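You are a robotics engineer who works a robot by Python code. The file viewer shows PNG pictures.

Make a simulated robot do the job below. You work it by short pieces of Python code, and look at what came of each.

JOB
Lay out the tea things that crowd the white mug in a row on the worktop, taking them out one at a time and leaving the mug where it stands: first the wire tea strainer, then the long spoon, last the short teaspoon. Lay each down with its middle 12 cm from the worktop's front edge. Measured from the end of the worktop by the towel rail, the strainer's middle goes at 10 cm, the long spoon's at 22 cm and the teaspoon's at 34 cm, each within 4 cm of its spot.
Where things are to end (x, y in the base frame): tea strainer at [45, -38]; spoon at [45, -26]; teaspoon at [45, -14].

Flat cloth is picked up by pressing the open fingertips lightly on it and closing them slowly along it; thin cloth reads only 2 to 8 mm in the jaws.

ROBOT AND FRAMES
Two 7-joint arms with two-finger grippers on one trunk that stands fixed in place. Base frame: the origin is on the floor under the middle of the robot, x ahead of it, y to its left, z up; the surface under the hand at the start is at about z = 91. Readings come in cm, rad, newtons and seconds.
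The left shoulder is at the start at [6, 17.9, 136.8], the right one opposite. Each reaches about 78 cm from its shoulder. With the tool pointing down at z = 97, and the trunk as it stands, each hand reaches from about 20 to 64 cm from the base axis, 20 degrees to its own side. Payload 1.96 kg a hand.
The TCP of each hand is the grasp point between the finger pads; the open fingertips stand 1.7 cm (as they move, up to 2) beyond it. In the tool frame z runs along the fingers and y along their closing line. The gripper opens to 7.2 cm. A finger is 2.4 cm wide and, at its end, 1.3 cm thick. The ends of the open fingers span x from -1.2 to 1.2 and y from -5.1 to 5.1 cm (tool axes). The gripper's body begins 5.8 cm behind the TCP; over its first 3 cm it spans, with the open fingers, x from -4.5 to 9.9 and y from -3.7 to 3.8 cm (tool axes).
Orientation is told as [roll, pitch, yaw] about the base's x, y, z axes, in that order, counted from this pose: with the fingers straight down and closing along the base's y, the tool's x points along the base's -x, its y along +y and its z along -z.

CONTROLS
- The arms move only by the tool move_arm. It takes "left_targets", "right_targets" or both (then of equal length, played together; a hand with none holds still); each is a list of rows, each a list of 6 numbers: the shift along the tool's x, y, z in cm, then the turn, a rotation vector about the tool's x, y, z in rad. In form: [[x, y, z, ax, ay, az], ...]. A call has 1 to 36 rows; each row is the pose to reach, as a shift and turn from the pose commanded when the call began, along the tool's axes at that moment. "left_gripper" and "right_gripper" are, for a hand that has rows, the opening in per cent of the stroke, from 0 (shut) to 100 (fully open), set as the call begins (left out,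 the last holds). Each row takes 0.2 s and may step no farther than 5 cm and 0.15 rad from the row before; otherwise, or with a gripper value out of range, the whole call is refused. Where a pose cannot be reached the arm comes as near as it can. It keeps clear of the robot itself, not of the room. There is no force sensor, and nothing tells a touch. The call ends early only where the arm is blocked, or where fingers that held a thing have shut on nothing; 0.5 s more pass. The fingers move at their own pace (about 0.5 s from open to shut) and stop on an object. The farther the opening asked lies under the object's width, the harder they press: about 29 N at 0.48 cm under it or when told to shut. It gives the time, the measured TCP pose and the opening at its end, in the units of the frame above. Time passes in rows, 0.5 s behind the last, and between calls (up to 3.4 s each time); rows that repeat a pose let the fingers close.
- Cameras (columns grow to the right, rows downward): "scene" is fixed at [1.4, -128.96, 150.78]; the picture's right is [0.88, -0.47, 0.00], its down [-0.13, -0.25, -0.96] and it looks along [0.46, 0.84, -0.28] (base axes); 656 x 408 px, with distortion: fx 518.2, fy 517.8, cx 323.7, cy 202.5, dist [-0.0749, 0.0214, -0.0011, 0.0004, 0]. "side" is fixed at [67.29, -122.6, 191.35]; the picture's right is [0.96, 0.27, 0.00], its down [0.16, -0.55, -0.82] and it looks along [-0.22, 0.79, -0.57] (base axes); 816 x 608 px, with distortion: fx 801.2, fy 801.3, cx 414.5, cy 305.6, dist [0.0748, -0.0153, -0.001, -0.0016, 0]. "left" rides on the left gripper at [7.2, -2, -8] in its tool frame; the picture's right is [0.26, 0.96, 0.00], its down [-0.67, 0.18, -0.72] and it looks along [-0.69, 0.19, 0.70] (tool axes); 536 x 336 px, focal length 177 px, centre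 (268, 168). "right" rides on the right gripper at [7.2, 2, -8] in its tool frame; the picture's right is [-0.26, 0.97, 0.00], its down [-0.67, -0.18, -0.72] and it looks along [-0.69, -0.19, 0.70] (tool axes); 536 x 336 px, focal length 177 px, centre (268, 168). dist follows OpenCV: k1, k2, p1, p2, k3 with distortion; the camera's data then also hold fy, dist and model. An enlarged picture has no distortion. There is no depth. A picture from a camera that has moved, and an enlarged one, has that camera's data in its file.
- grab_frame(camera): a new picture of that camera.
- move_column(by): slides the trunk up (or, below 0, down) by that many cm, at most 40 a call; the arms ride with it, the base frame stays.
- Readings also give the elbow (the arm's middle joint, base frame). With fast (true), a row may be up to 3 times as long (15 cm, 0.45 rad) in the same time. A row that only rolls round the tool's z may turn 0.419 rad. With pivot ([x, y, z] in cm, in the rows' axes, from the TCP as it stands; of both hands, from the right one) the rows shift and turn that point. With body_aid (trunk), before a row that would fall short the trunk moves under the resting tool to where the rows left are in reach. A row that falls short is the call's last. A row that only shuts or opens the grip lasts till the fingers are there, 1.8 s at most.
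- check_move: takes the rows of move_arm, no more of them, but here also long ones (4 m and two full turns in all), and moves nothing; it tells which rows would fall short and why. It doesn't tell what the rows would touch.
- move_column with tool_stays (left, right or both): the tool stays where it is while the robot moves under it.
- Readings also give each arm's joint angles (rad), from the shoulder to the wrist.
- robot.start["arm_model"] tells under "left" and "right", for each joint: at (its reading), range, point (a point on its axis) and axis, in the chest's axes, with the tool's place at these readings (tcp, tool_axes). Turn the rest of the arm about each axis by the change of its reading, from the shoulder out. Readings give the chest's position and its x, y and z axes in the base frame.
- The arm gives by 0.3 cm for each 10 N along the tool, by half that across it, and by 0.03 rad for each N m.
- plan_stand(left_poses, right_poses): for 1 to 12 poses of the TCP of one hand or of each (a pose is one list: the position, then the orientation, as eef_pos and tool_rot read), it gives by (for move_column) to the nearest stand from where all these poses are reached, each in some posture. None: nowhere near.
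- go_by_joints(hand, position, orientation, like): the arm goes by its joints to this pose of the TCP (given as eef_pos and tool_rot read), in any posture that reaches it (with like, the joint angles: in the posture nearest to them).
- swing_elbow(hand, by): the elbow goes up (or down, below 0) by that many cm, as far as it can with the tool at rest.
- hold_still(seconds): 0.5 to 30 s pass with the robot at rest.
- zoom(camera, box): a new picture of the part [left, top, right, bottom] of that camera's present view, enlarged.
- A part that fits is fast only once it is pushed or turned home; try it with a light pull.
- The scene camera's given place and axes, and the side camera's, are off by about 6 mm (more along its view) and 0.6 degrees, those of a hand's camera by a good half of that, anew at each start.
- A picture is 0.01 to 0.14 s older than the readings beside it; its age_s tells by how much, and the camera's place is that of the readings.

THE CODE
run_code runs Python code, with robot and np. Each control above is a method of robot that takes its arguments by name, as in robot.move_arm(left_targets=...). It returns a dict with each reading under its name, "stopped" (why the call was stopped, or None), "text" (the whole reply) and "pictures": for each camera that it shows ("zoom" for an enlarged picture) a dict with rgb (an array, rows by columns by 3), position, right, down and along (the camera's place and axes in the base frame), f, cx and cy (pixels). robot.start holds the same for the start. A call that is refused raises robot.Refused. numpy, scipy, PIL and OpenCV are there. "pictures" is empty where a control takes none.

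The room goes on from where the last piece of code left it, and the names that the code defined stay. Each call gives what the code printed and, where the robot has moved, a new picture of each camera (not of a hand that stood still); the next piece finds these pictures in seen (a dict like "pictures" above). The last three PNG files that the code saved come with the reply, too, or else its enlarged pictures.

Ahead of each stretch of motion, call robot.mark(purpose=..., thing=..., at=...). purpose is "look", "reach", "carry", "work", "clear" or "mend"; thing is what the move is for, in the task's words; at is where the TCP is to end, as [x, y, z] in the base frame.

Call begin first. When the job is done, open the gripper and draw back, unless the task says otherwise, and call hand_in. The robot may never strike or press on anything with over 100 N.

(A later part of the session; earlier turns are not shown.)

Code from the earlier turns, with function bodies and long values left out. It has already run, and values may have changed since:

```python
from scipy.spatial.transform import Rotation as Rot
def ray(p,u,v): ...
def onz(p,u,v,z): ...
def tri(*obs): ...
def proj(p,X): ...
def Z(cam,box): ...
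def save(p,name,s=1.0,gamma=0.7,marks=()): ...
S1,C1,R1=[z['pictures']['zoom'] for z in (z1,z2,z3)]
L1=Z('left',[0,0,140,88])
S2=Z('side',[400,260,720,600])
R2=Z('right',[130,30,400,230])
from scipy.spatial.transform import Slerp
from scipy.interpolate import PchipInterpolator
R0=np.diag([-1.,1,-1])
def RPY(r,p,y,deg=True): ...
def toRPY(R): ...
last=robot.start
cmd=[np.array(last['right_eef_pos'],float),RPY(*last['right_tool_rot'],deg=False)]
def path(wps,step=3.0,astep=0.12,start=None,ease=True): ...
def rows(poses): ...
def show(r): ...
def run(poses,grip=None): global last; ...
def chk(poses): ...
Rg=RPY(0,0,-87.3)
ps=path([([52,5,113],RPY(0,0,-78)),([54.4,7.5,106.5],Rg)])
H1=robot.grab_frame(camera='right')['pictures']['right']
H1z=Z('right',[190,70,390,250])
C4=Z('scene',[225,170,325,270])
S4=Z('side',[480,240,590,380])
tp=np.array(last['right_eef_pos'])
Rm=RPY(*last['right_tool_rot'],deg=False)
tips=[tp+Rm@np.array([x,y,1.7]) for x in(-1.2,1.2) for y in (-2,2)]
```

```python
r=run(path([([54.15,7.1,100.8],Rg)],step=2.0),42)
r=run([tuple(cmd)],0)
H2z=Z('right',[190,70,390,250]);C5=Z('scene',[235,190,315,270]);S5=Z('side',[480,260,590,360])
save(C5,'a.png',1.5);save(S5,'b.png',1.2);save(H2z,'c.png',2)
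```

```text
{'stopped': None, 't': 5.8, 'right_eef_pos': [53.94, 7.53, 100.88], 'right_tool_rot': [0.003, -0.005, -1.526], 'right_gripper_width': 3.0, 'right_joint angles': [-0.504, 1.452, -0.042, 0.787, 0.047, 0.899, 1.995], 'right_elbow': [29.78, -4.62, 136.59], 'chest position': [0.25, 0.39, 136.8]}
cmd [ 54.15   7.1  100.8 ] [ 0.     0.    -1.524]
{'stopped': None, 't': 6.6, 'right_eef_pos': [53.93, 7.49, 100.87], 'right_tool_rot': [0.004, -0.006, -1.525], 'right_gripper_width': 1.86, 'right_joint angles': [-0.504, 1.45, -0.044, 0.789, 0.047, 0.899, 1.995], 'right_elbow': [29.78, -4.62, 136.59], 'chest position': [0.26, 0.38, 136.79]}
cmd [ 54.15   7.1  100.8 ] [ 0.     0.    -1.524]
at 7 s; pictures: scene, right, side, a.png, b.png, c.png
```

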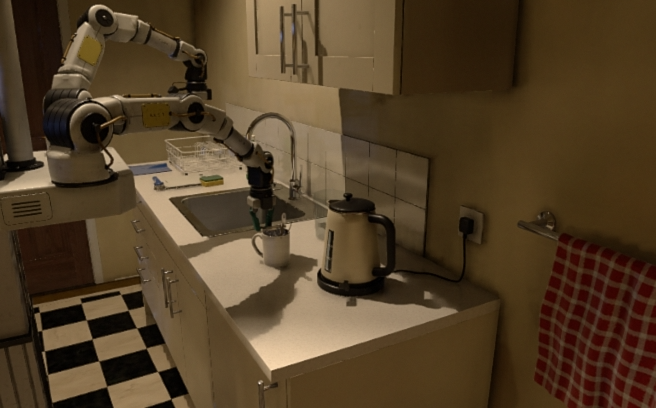

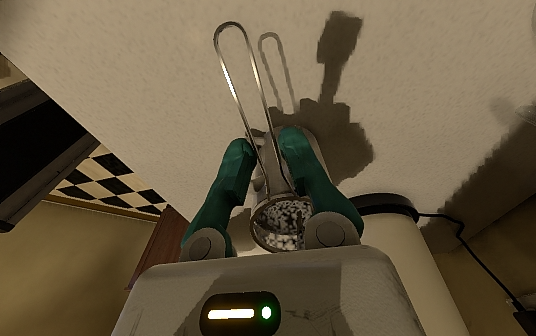

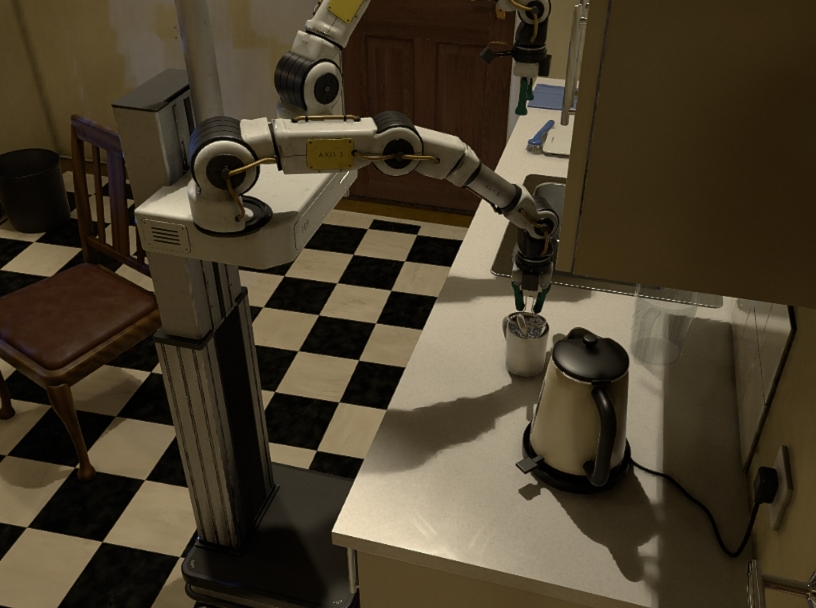

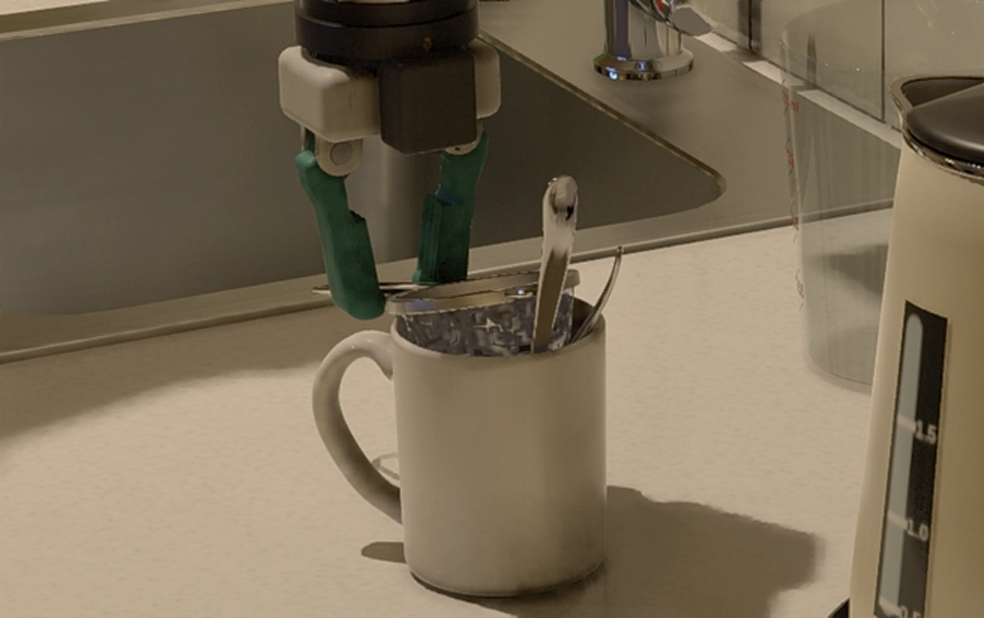

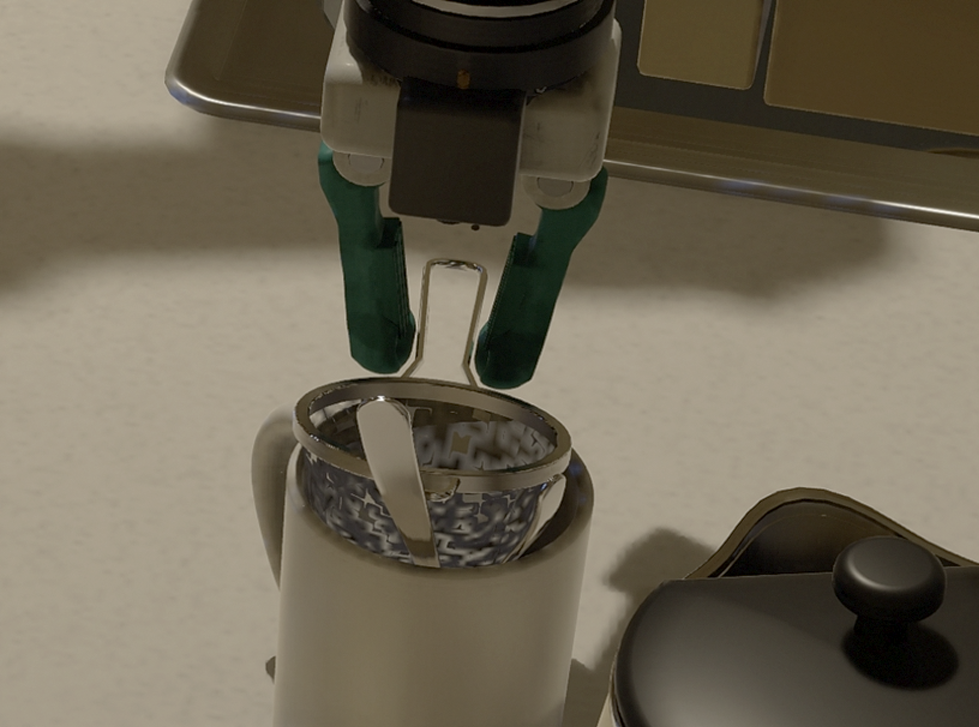

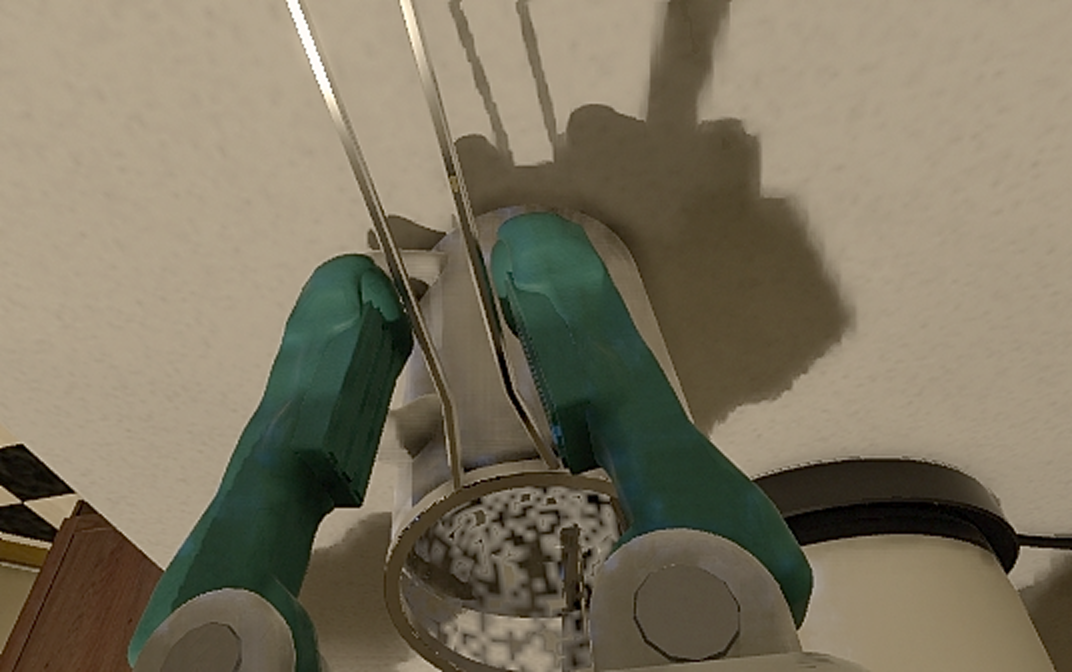

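```python
robot.mark(purpose='carry',thing='wire tea strainer',at=[41.8,-38,93.6])
r=run(path([([54.15,7.4,108.0],Rg)],step=1.3))
H3z=Z('right',[190,70,390,270]);C6=Z('scene',[235,190,315,270]);S6=Z('side',[480,250,590,360])
save(C6,'a.png',2);save(S6,'b.png',1.5);save(H3z,'c.png',2)
```

```text
{'stopped': None, 't': 8.4, 'right_eef_pos': [54.0, 7.41, 108.03], 'right_tool_rot': [0.004, -0.006, -1.525], 'right_gripper_width': 1.81, 'right_joint angles': [-0.511, 1.232, -0.049, 0.965, 0.051, 0.942, 1.99], 'right_elbow': [29.3, -4.99, 142.1], 'chest position': [0.24, 0.39, 136.79]}
cmd [ 54.15   7.4  108.  ] [ 0.     0.    -1.524]
at 8 s; pictures: scene, right, side, a.png, b.png, c.png
```

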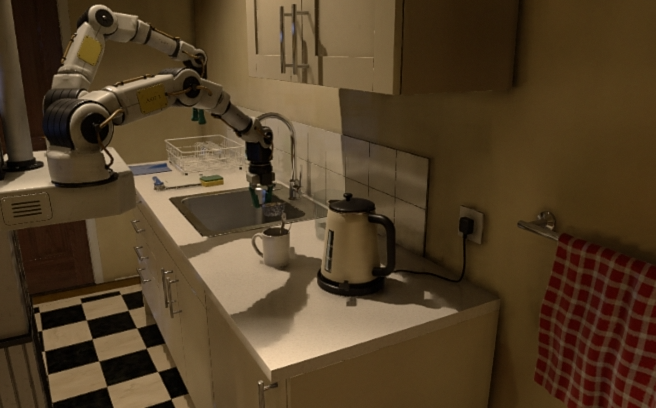

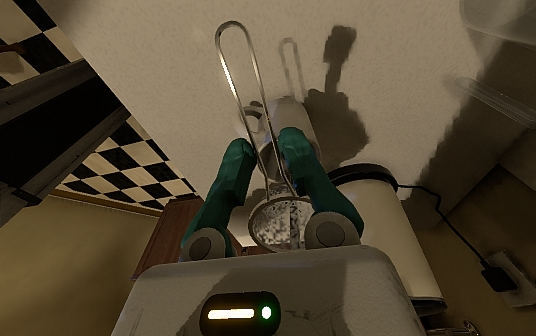

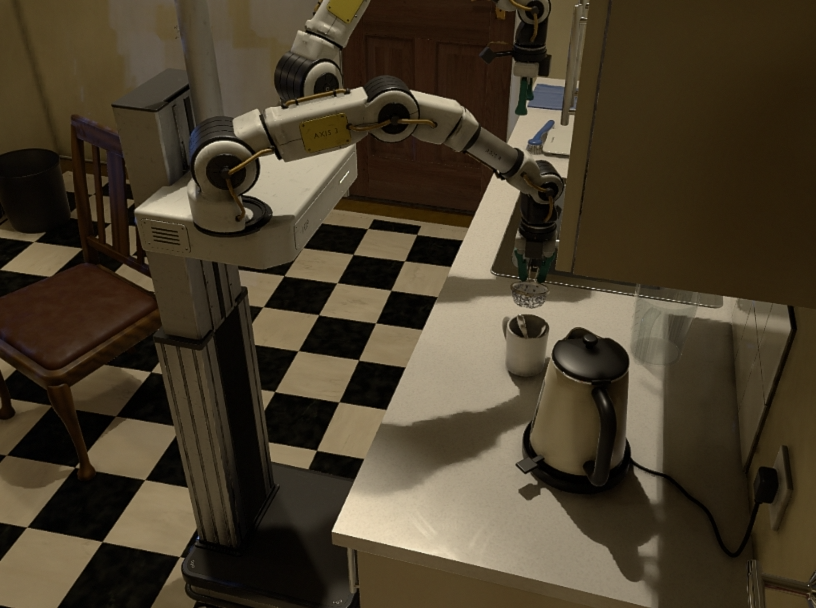

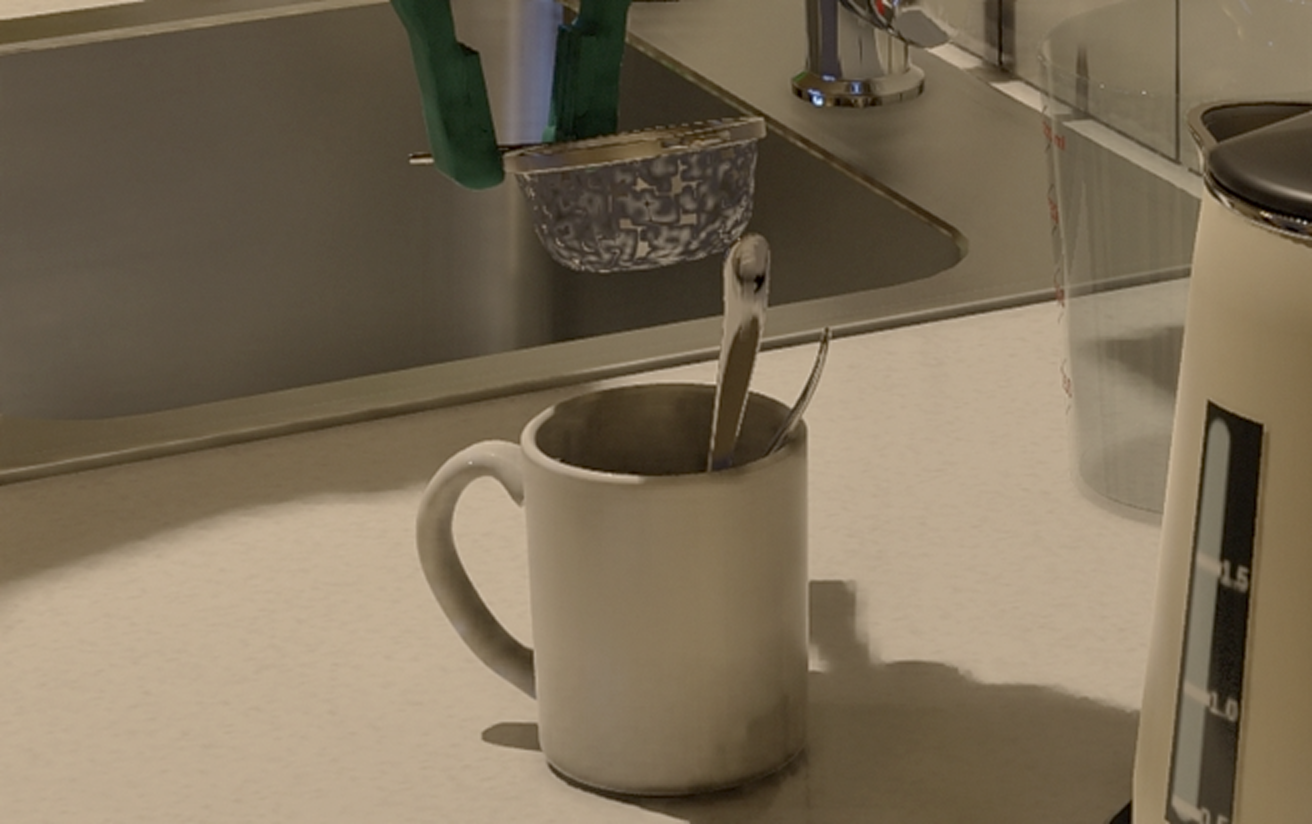

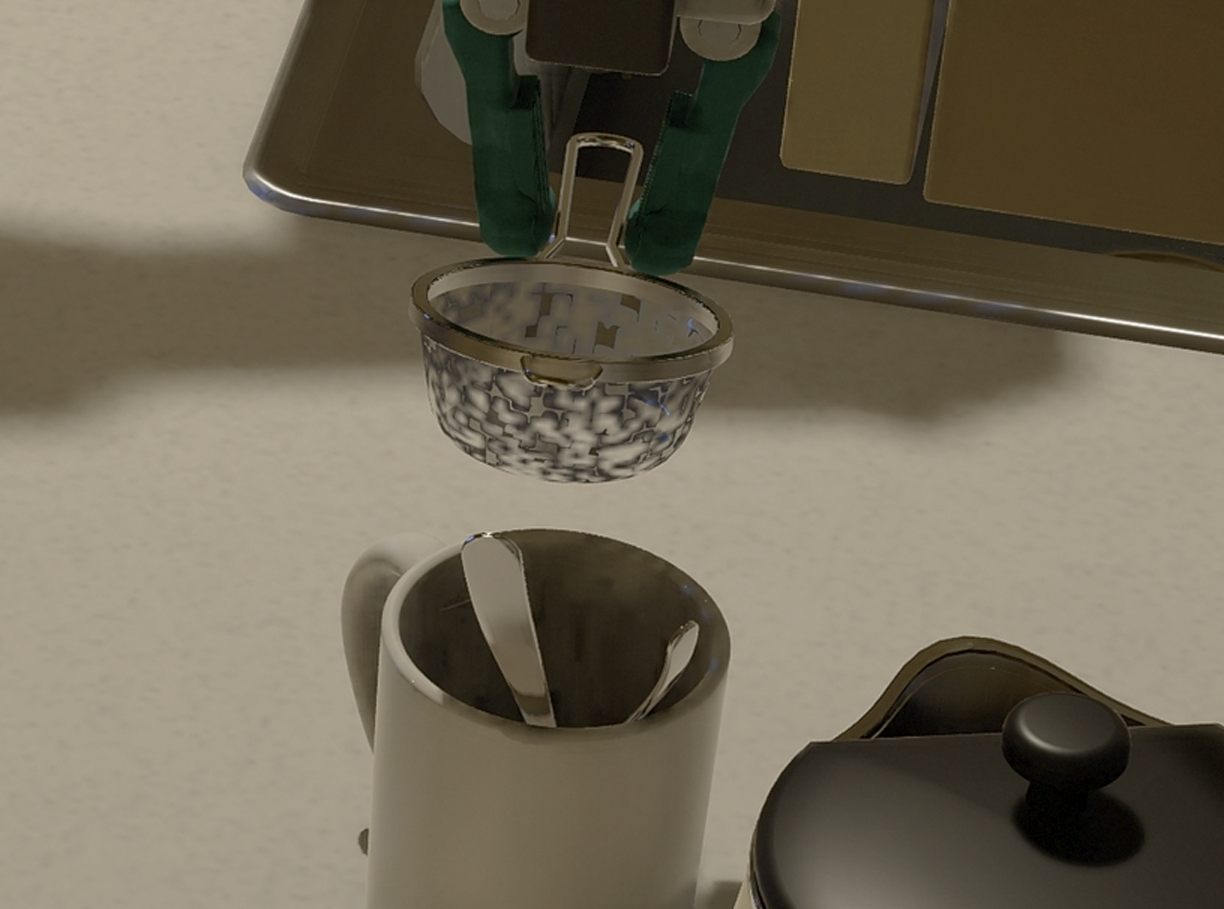

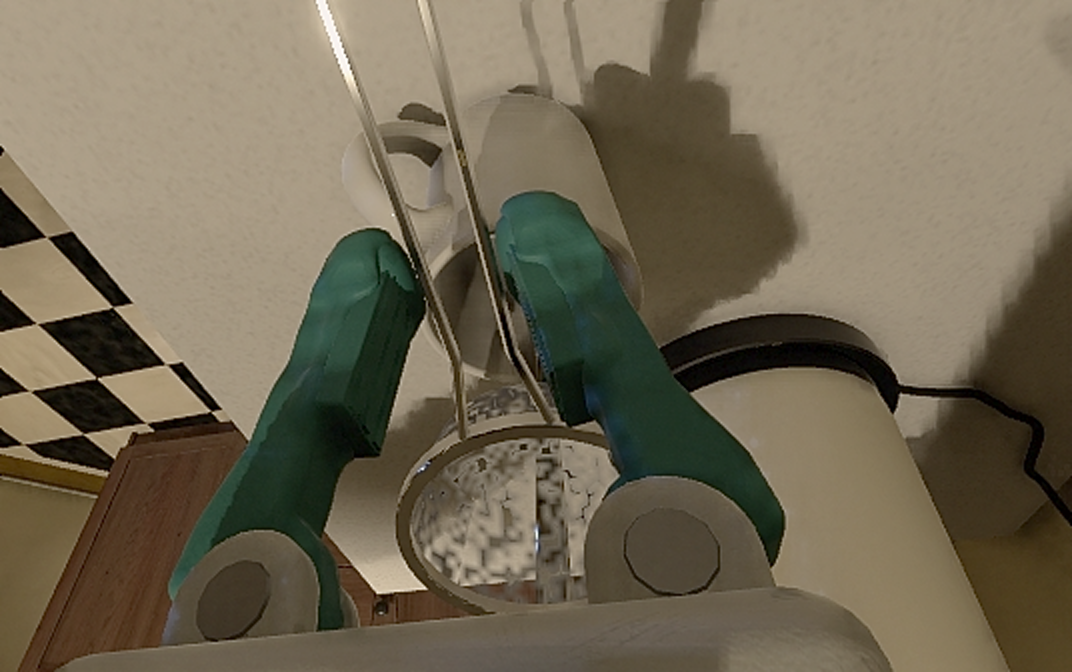

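```python
Rp=RPY(0,3,0)
ps=path([([46,4.5,109],RPY(0,0,-80)),([41.8,-15,106.5],RPY(0,1,-48)),([41.8,-35,99.5],RPY(0,3,-5)),([41.8,-38,96.0],Rp)],step=3.5)
chk(ps);print(len(ps))
r=run(ps)
H4=robot.grab_frame(camera='right')['pictures']['right']
C7=Z('scene',[235,280,355,380]);S7=Z('side',[360,430,510,540])
save(C7,'a.png',2);save(S7,'b.png',1.5);save(H4,'c.png',2)
```

```text
every row is in reach
17
{'stopped': None, 't': 13.0, 'right_eef_pos': [41.56, -37.93, 95.93], 'right_tool_rot': [0.002, 0.053, -0.001], 'right_gripper_width': 1.81, 'right_joint angles': [0.709, 1.257, 0.246, 1.527, -0.592, 0.483, -0.082], 'right_elbow': [26.79, -34.63, 141.9], 'chest position': [0.21, -0.01, 136.77]}
cmd [ 41.8 -38.   96. ] [0.    0.052 0.   ]
at 13 s; pictures: scene, right, side, a.png, b.png, c.png
```

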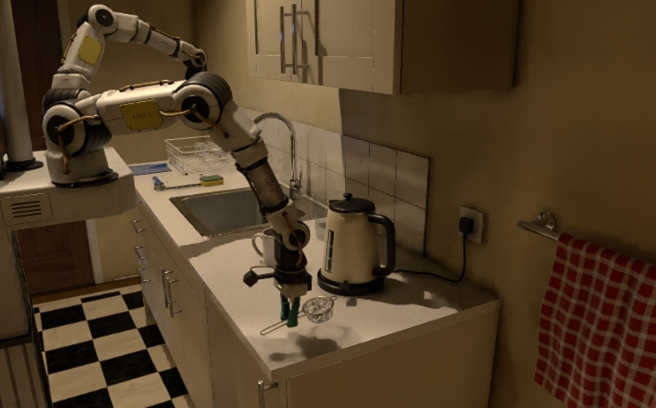

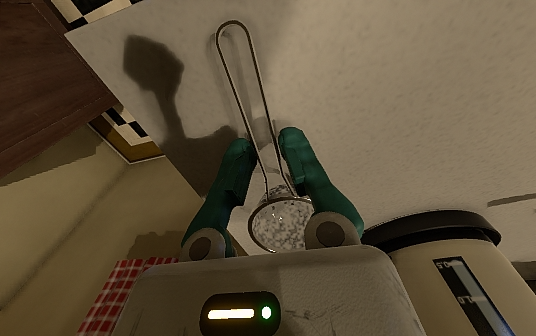

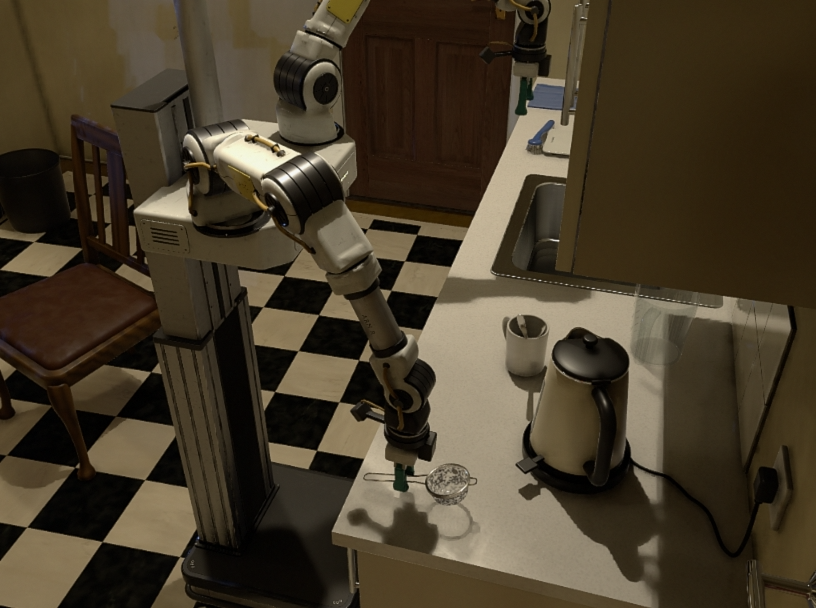

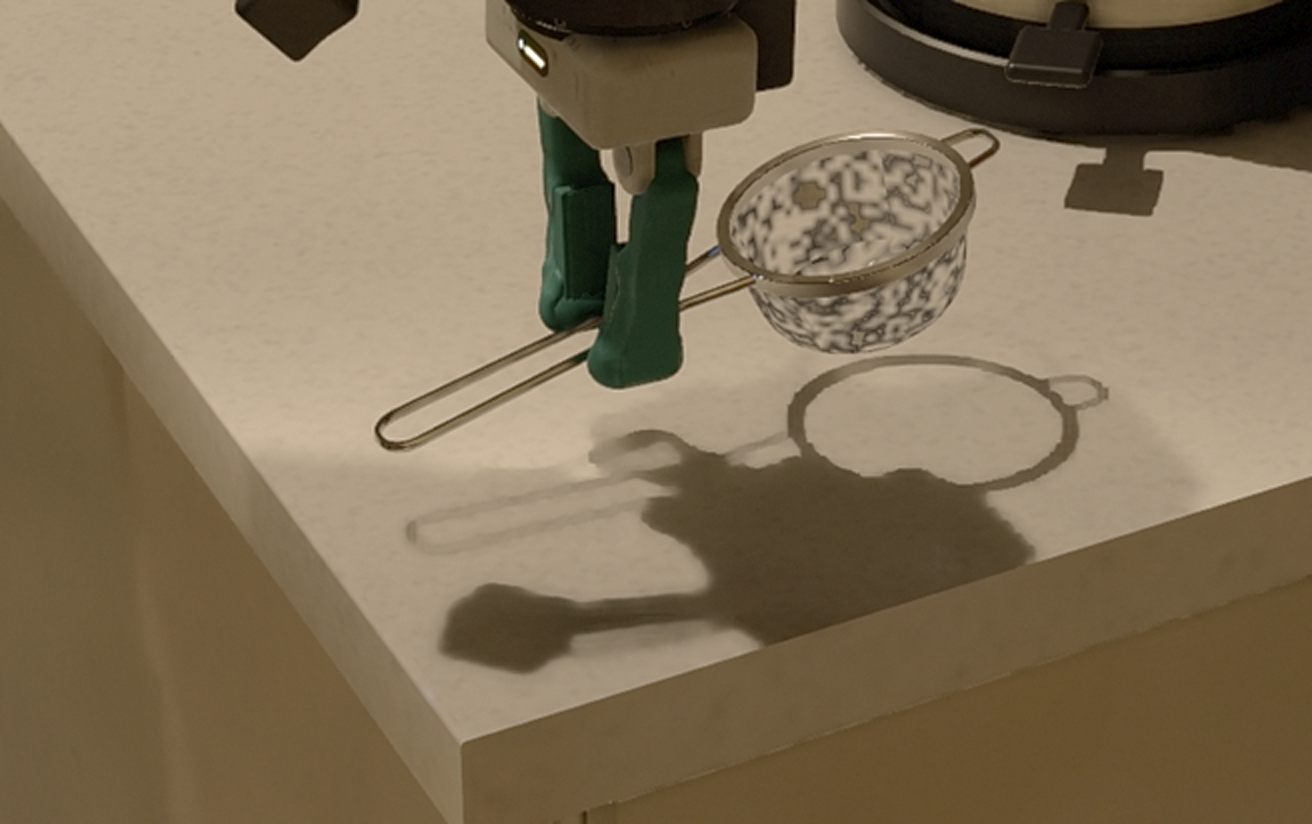

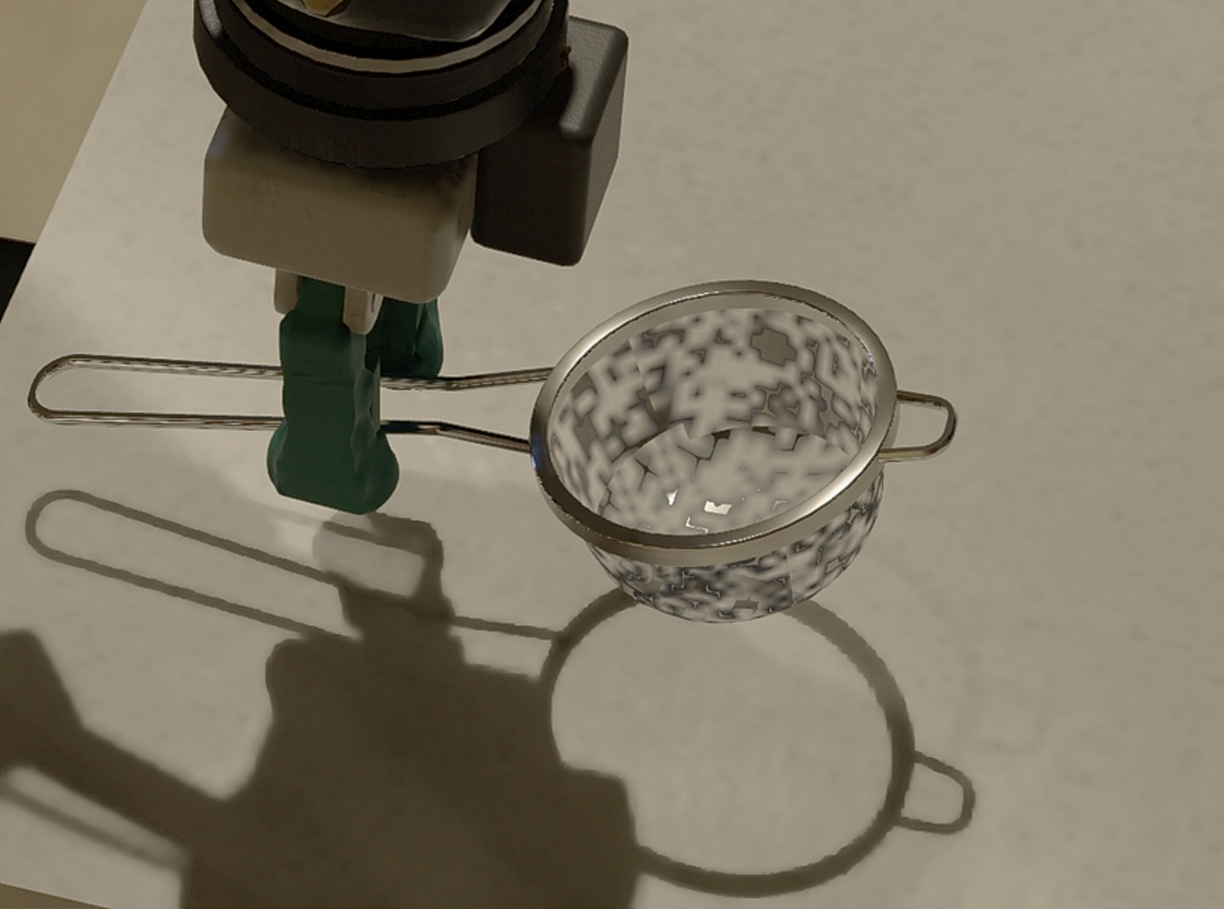

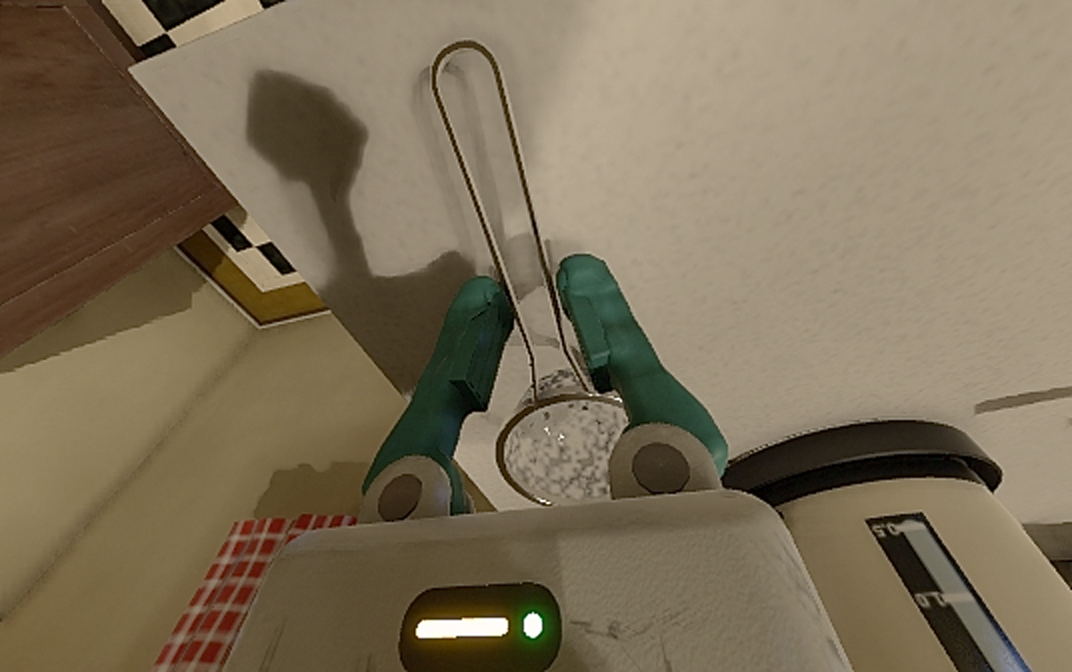

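```python
def t2(c,s): return tri((C7,c[0]/2,c[1]/2),(S7,s[0]/1.5,s[1]/1.5))
print('tip',t2((380,436),(36,385)),'shadow',t2((411,535),(32,521)))
print('hook',t2((992,138),(950,425)),'shadow',t2((1102,387),(968,803)))
print('corner',tri((H4,64.3,34),(R2,77,63.5)),tri((C7,231.5,371),(H4,64.3,34),(R2,77,63.5),(S2,2,485)),tri((C7,231.5,371),(S2,2,485)))
print('tip w hand',tri((C7,190,218),(S7,24,257),(H4,231,22)), 'shadow', tri((C7,205.5,267.5),(S7,21.3,347),(H4,219,32.5)))
print('finger tip',t2((645,383),(318,503)))
print('root near',t2((752,282),(529,445)),'kink',t2((682,305),(436,427)))
# bowl bottom: rays tangent
for p,u,v in [(C7,425,176),(S7,475,415)]:
    o,d=ray(p,u,v); print([ (o+d*(y-o[1])/d[1]).round(2) for y in (-38,-39,-40)])
```

```text
tip (array([ 35.08, -37.91,  94.34]), [0.46, 0.46]) shadow (array([ 35.35, -39.28,  92.05]), [0.39, 0.39])
hook (array([ 53.32, -37.77,  98.41]), [0.46, 0.46]) shadow (array([ 54.73, -41.38,  92.2 ]), [0.52, 0.52])
corner (array([ 32.61, -48.59,  90.71]), [0.01, 0.01]) (array([ 32.87, -47.78,  91.77]), [0.65, 0.17, 0.4, 0.45]) (array([ 33.13, -47.86,  91.9 ]), [0.49, 0.49])
tip w hand (array([ 34.98, -37.76,  94.21]), [0.53, 0.4, 0.21]) shadow (array([ 35.25, -39.04,  91.86]), [0.49, 0.34, 0.22])
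finger tip (array([ 41.59, -40.15,  95.25]), [0.48, 0.48])
root near (array([ 45.4 , -38.76,  96.53]), [0.48, 0.48]) kink (array([ 43.47, -38.49,  96.21]), [0.46, 0.46])
[array([ 49.11, -38.  ,  92.67]), array([ 48.59, -39.  ,  93.31]), array([ 48.06, -40.  ,  93.94])]
[array([ 48.8 , -38.  ,  92.44]), array([ 49.02, -39.  ,  93.61]), array([ 49.23, -40.  ,  94.78])]
at 13 s; pictures: none, as the robot has not moved
```

```python
r=run(path([([41.95,-38,94.0],Rp)],step=1.0))
C8=Z('scene',[235,280,355,380]);S8=Z('side',[350,430,500,540])
save(C8,'a.png',2);save(S8,'b.png',1.5)
```

```text
{'stopped': None, 't': 14.1, 'right_eef_pos': [41.77, -37.82, 94.01], 'right_tool_rot': [0.001, 0.051, -0.005], 'right_gripper_width': 1.81, 'right_joint angles': [0.696, 1.323, 0.239, 1.461, -0.592, 0.476, -0.086], 'right_elbow': [27.26, -34.48, 139.93], 'chest position': [0.21, -0.01, 136.77]}
cmd [ 41.95 -38.    94.  ] [0.    0.052 0.   ]
at 14 s; pictures: scene, right, side, a.png, b.png
```

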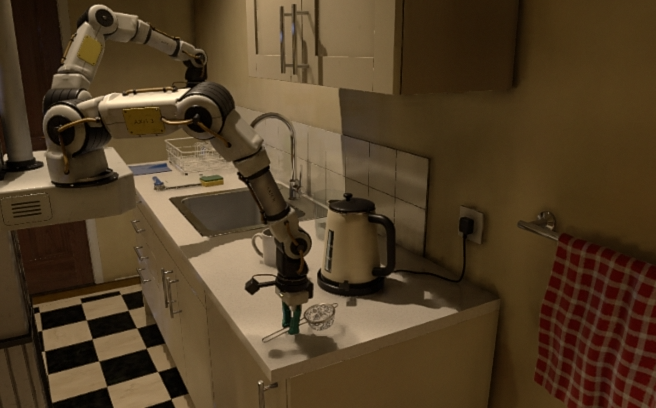

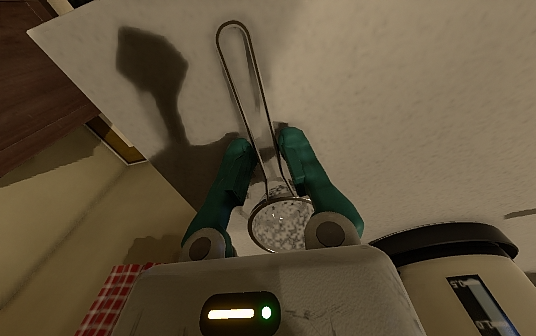

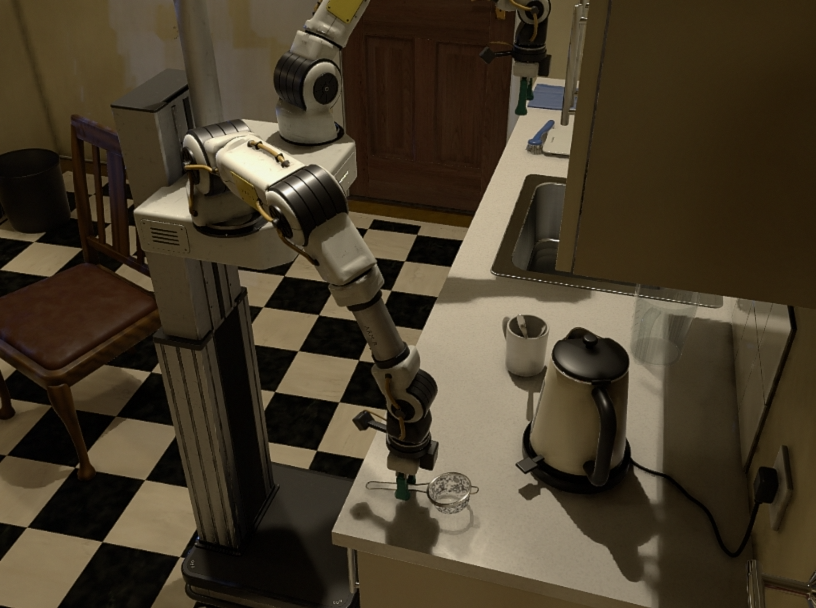

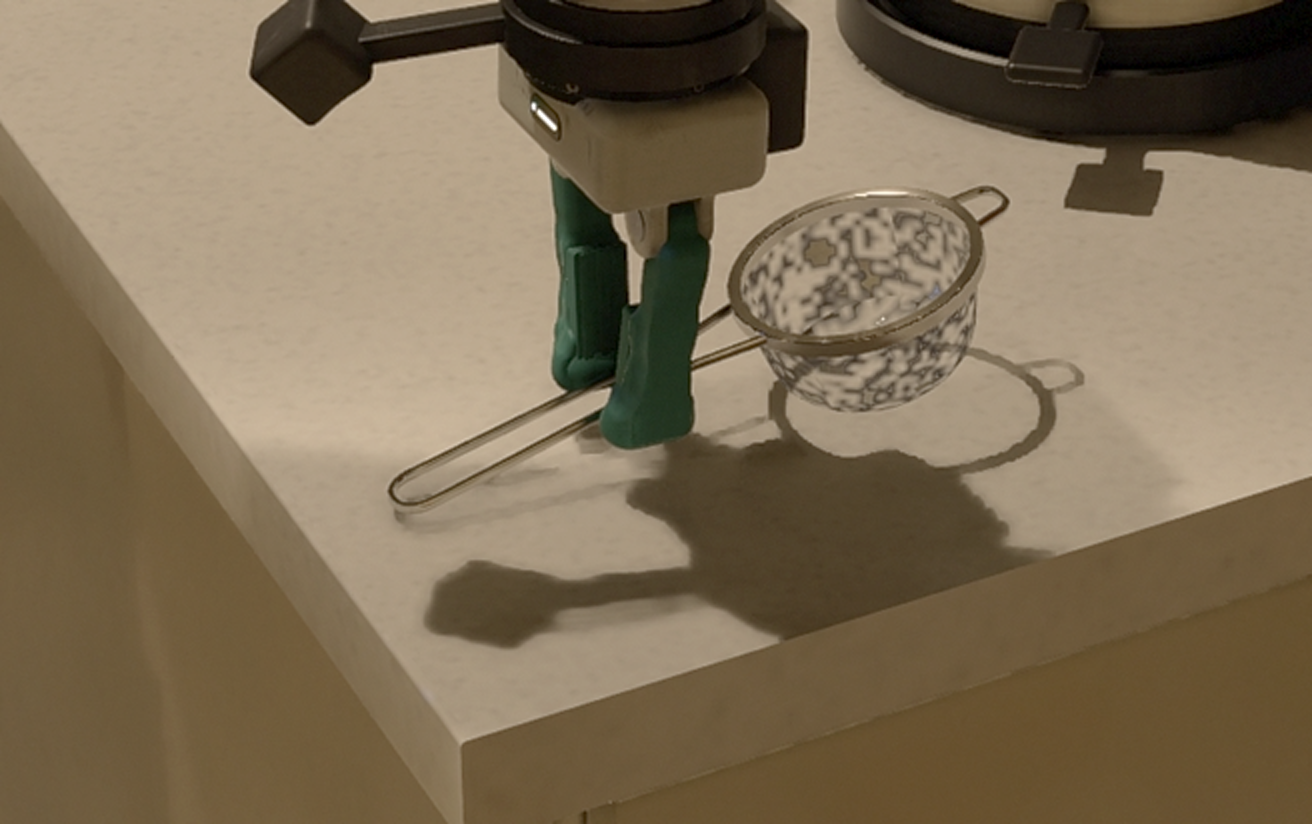

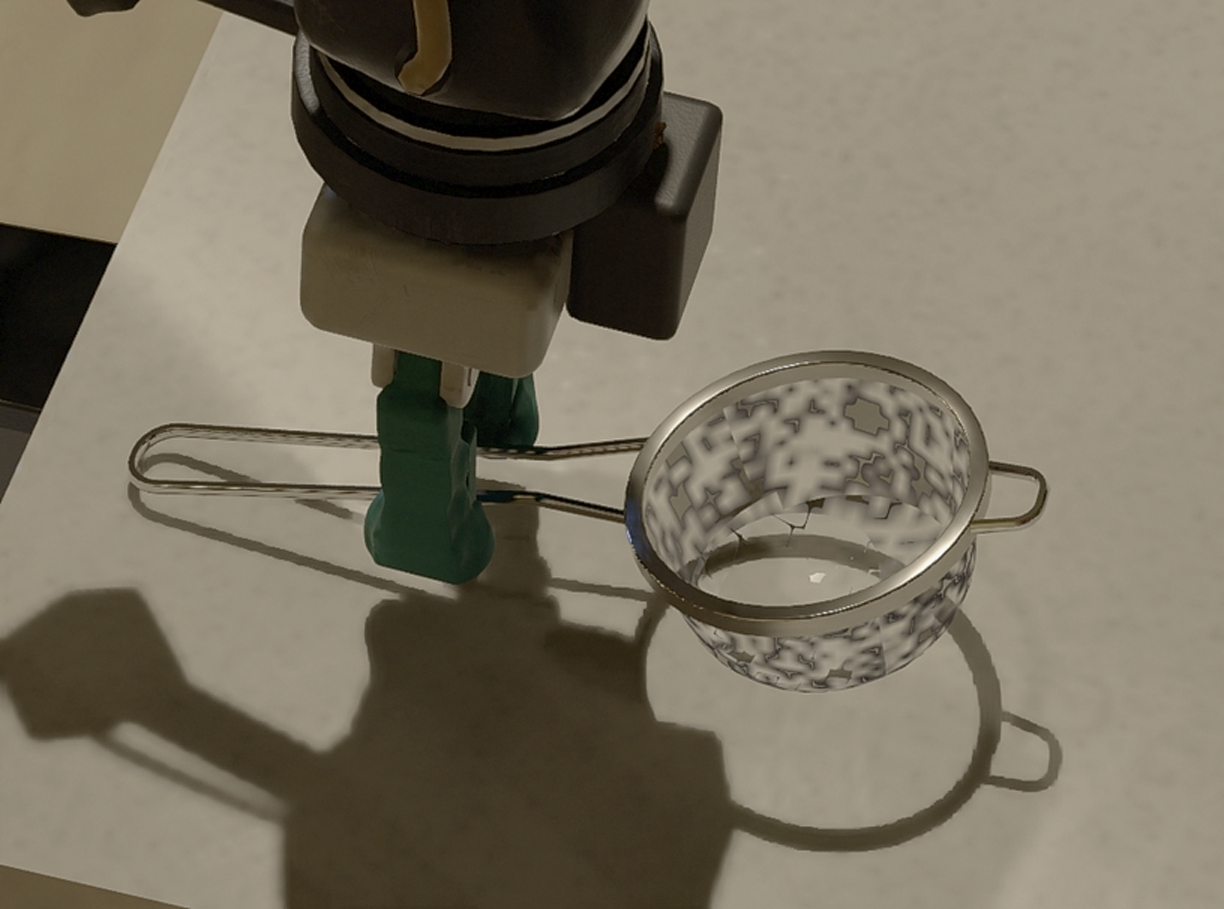

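```python
L4=Z('left',[0,0,96,72]);C9=Z('scene',[255,205,305,245]);S9=Z('side',[500,305,560,350])
save(L4,'a.png',2.2,0.5);save(C9,'b.png',2);save(S9,'c.png',1.5)
print({a:b for a,b in C9.items() if a!='rgb'},{a:b for a,b in S9.items() if a!='rgb'})
```

```text
{'position': array([   1.4 , -128.96,  150.78]), 'right': array([ 0.8805, -0.4741,  0.    ]), 'down': array([-0.1332, -0.2473, -0.9597]), 'along': array([ 0.455 ,  0.845 , -0.2809]), 'f': 5310.1, 'cx': 776.7, 'cy': -25.5, 'age_s': 0.045} {'position': array([  67.29, -122.6 ,  191.35]), 'right': array([0.9623, 0.2721, 0.    ]), 'down': array([ 0.1556, -0.5504, -0.8203]), 'along': array([-0.2232,  0.7894, -0.5719]), 'f': 10798.9, 'cx': -1147.0, 'cy': 7.4, 'age_s': 0.027}
at 14 s; pictures: a.png, b.png, c.png
```

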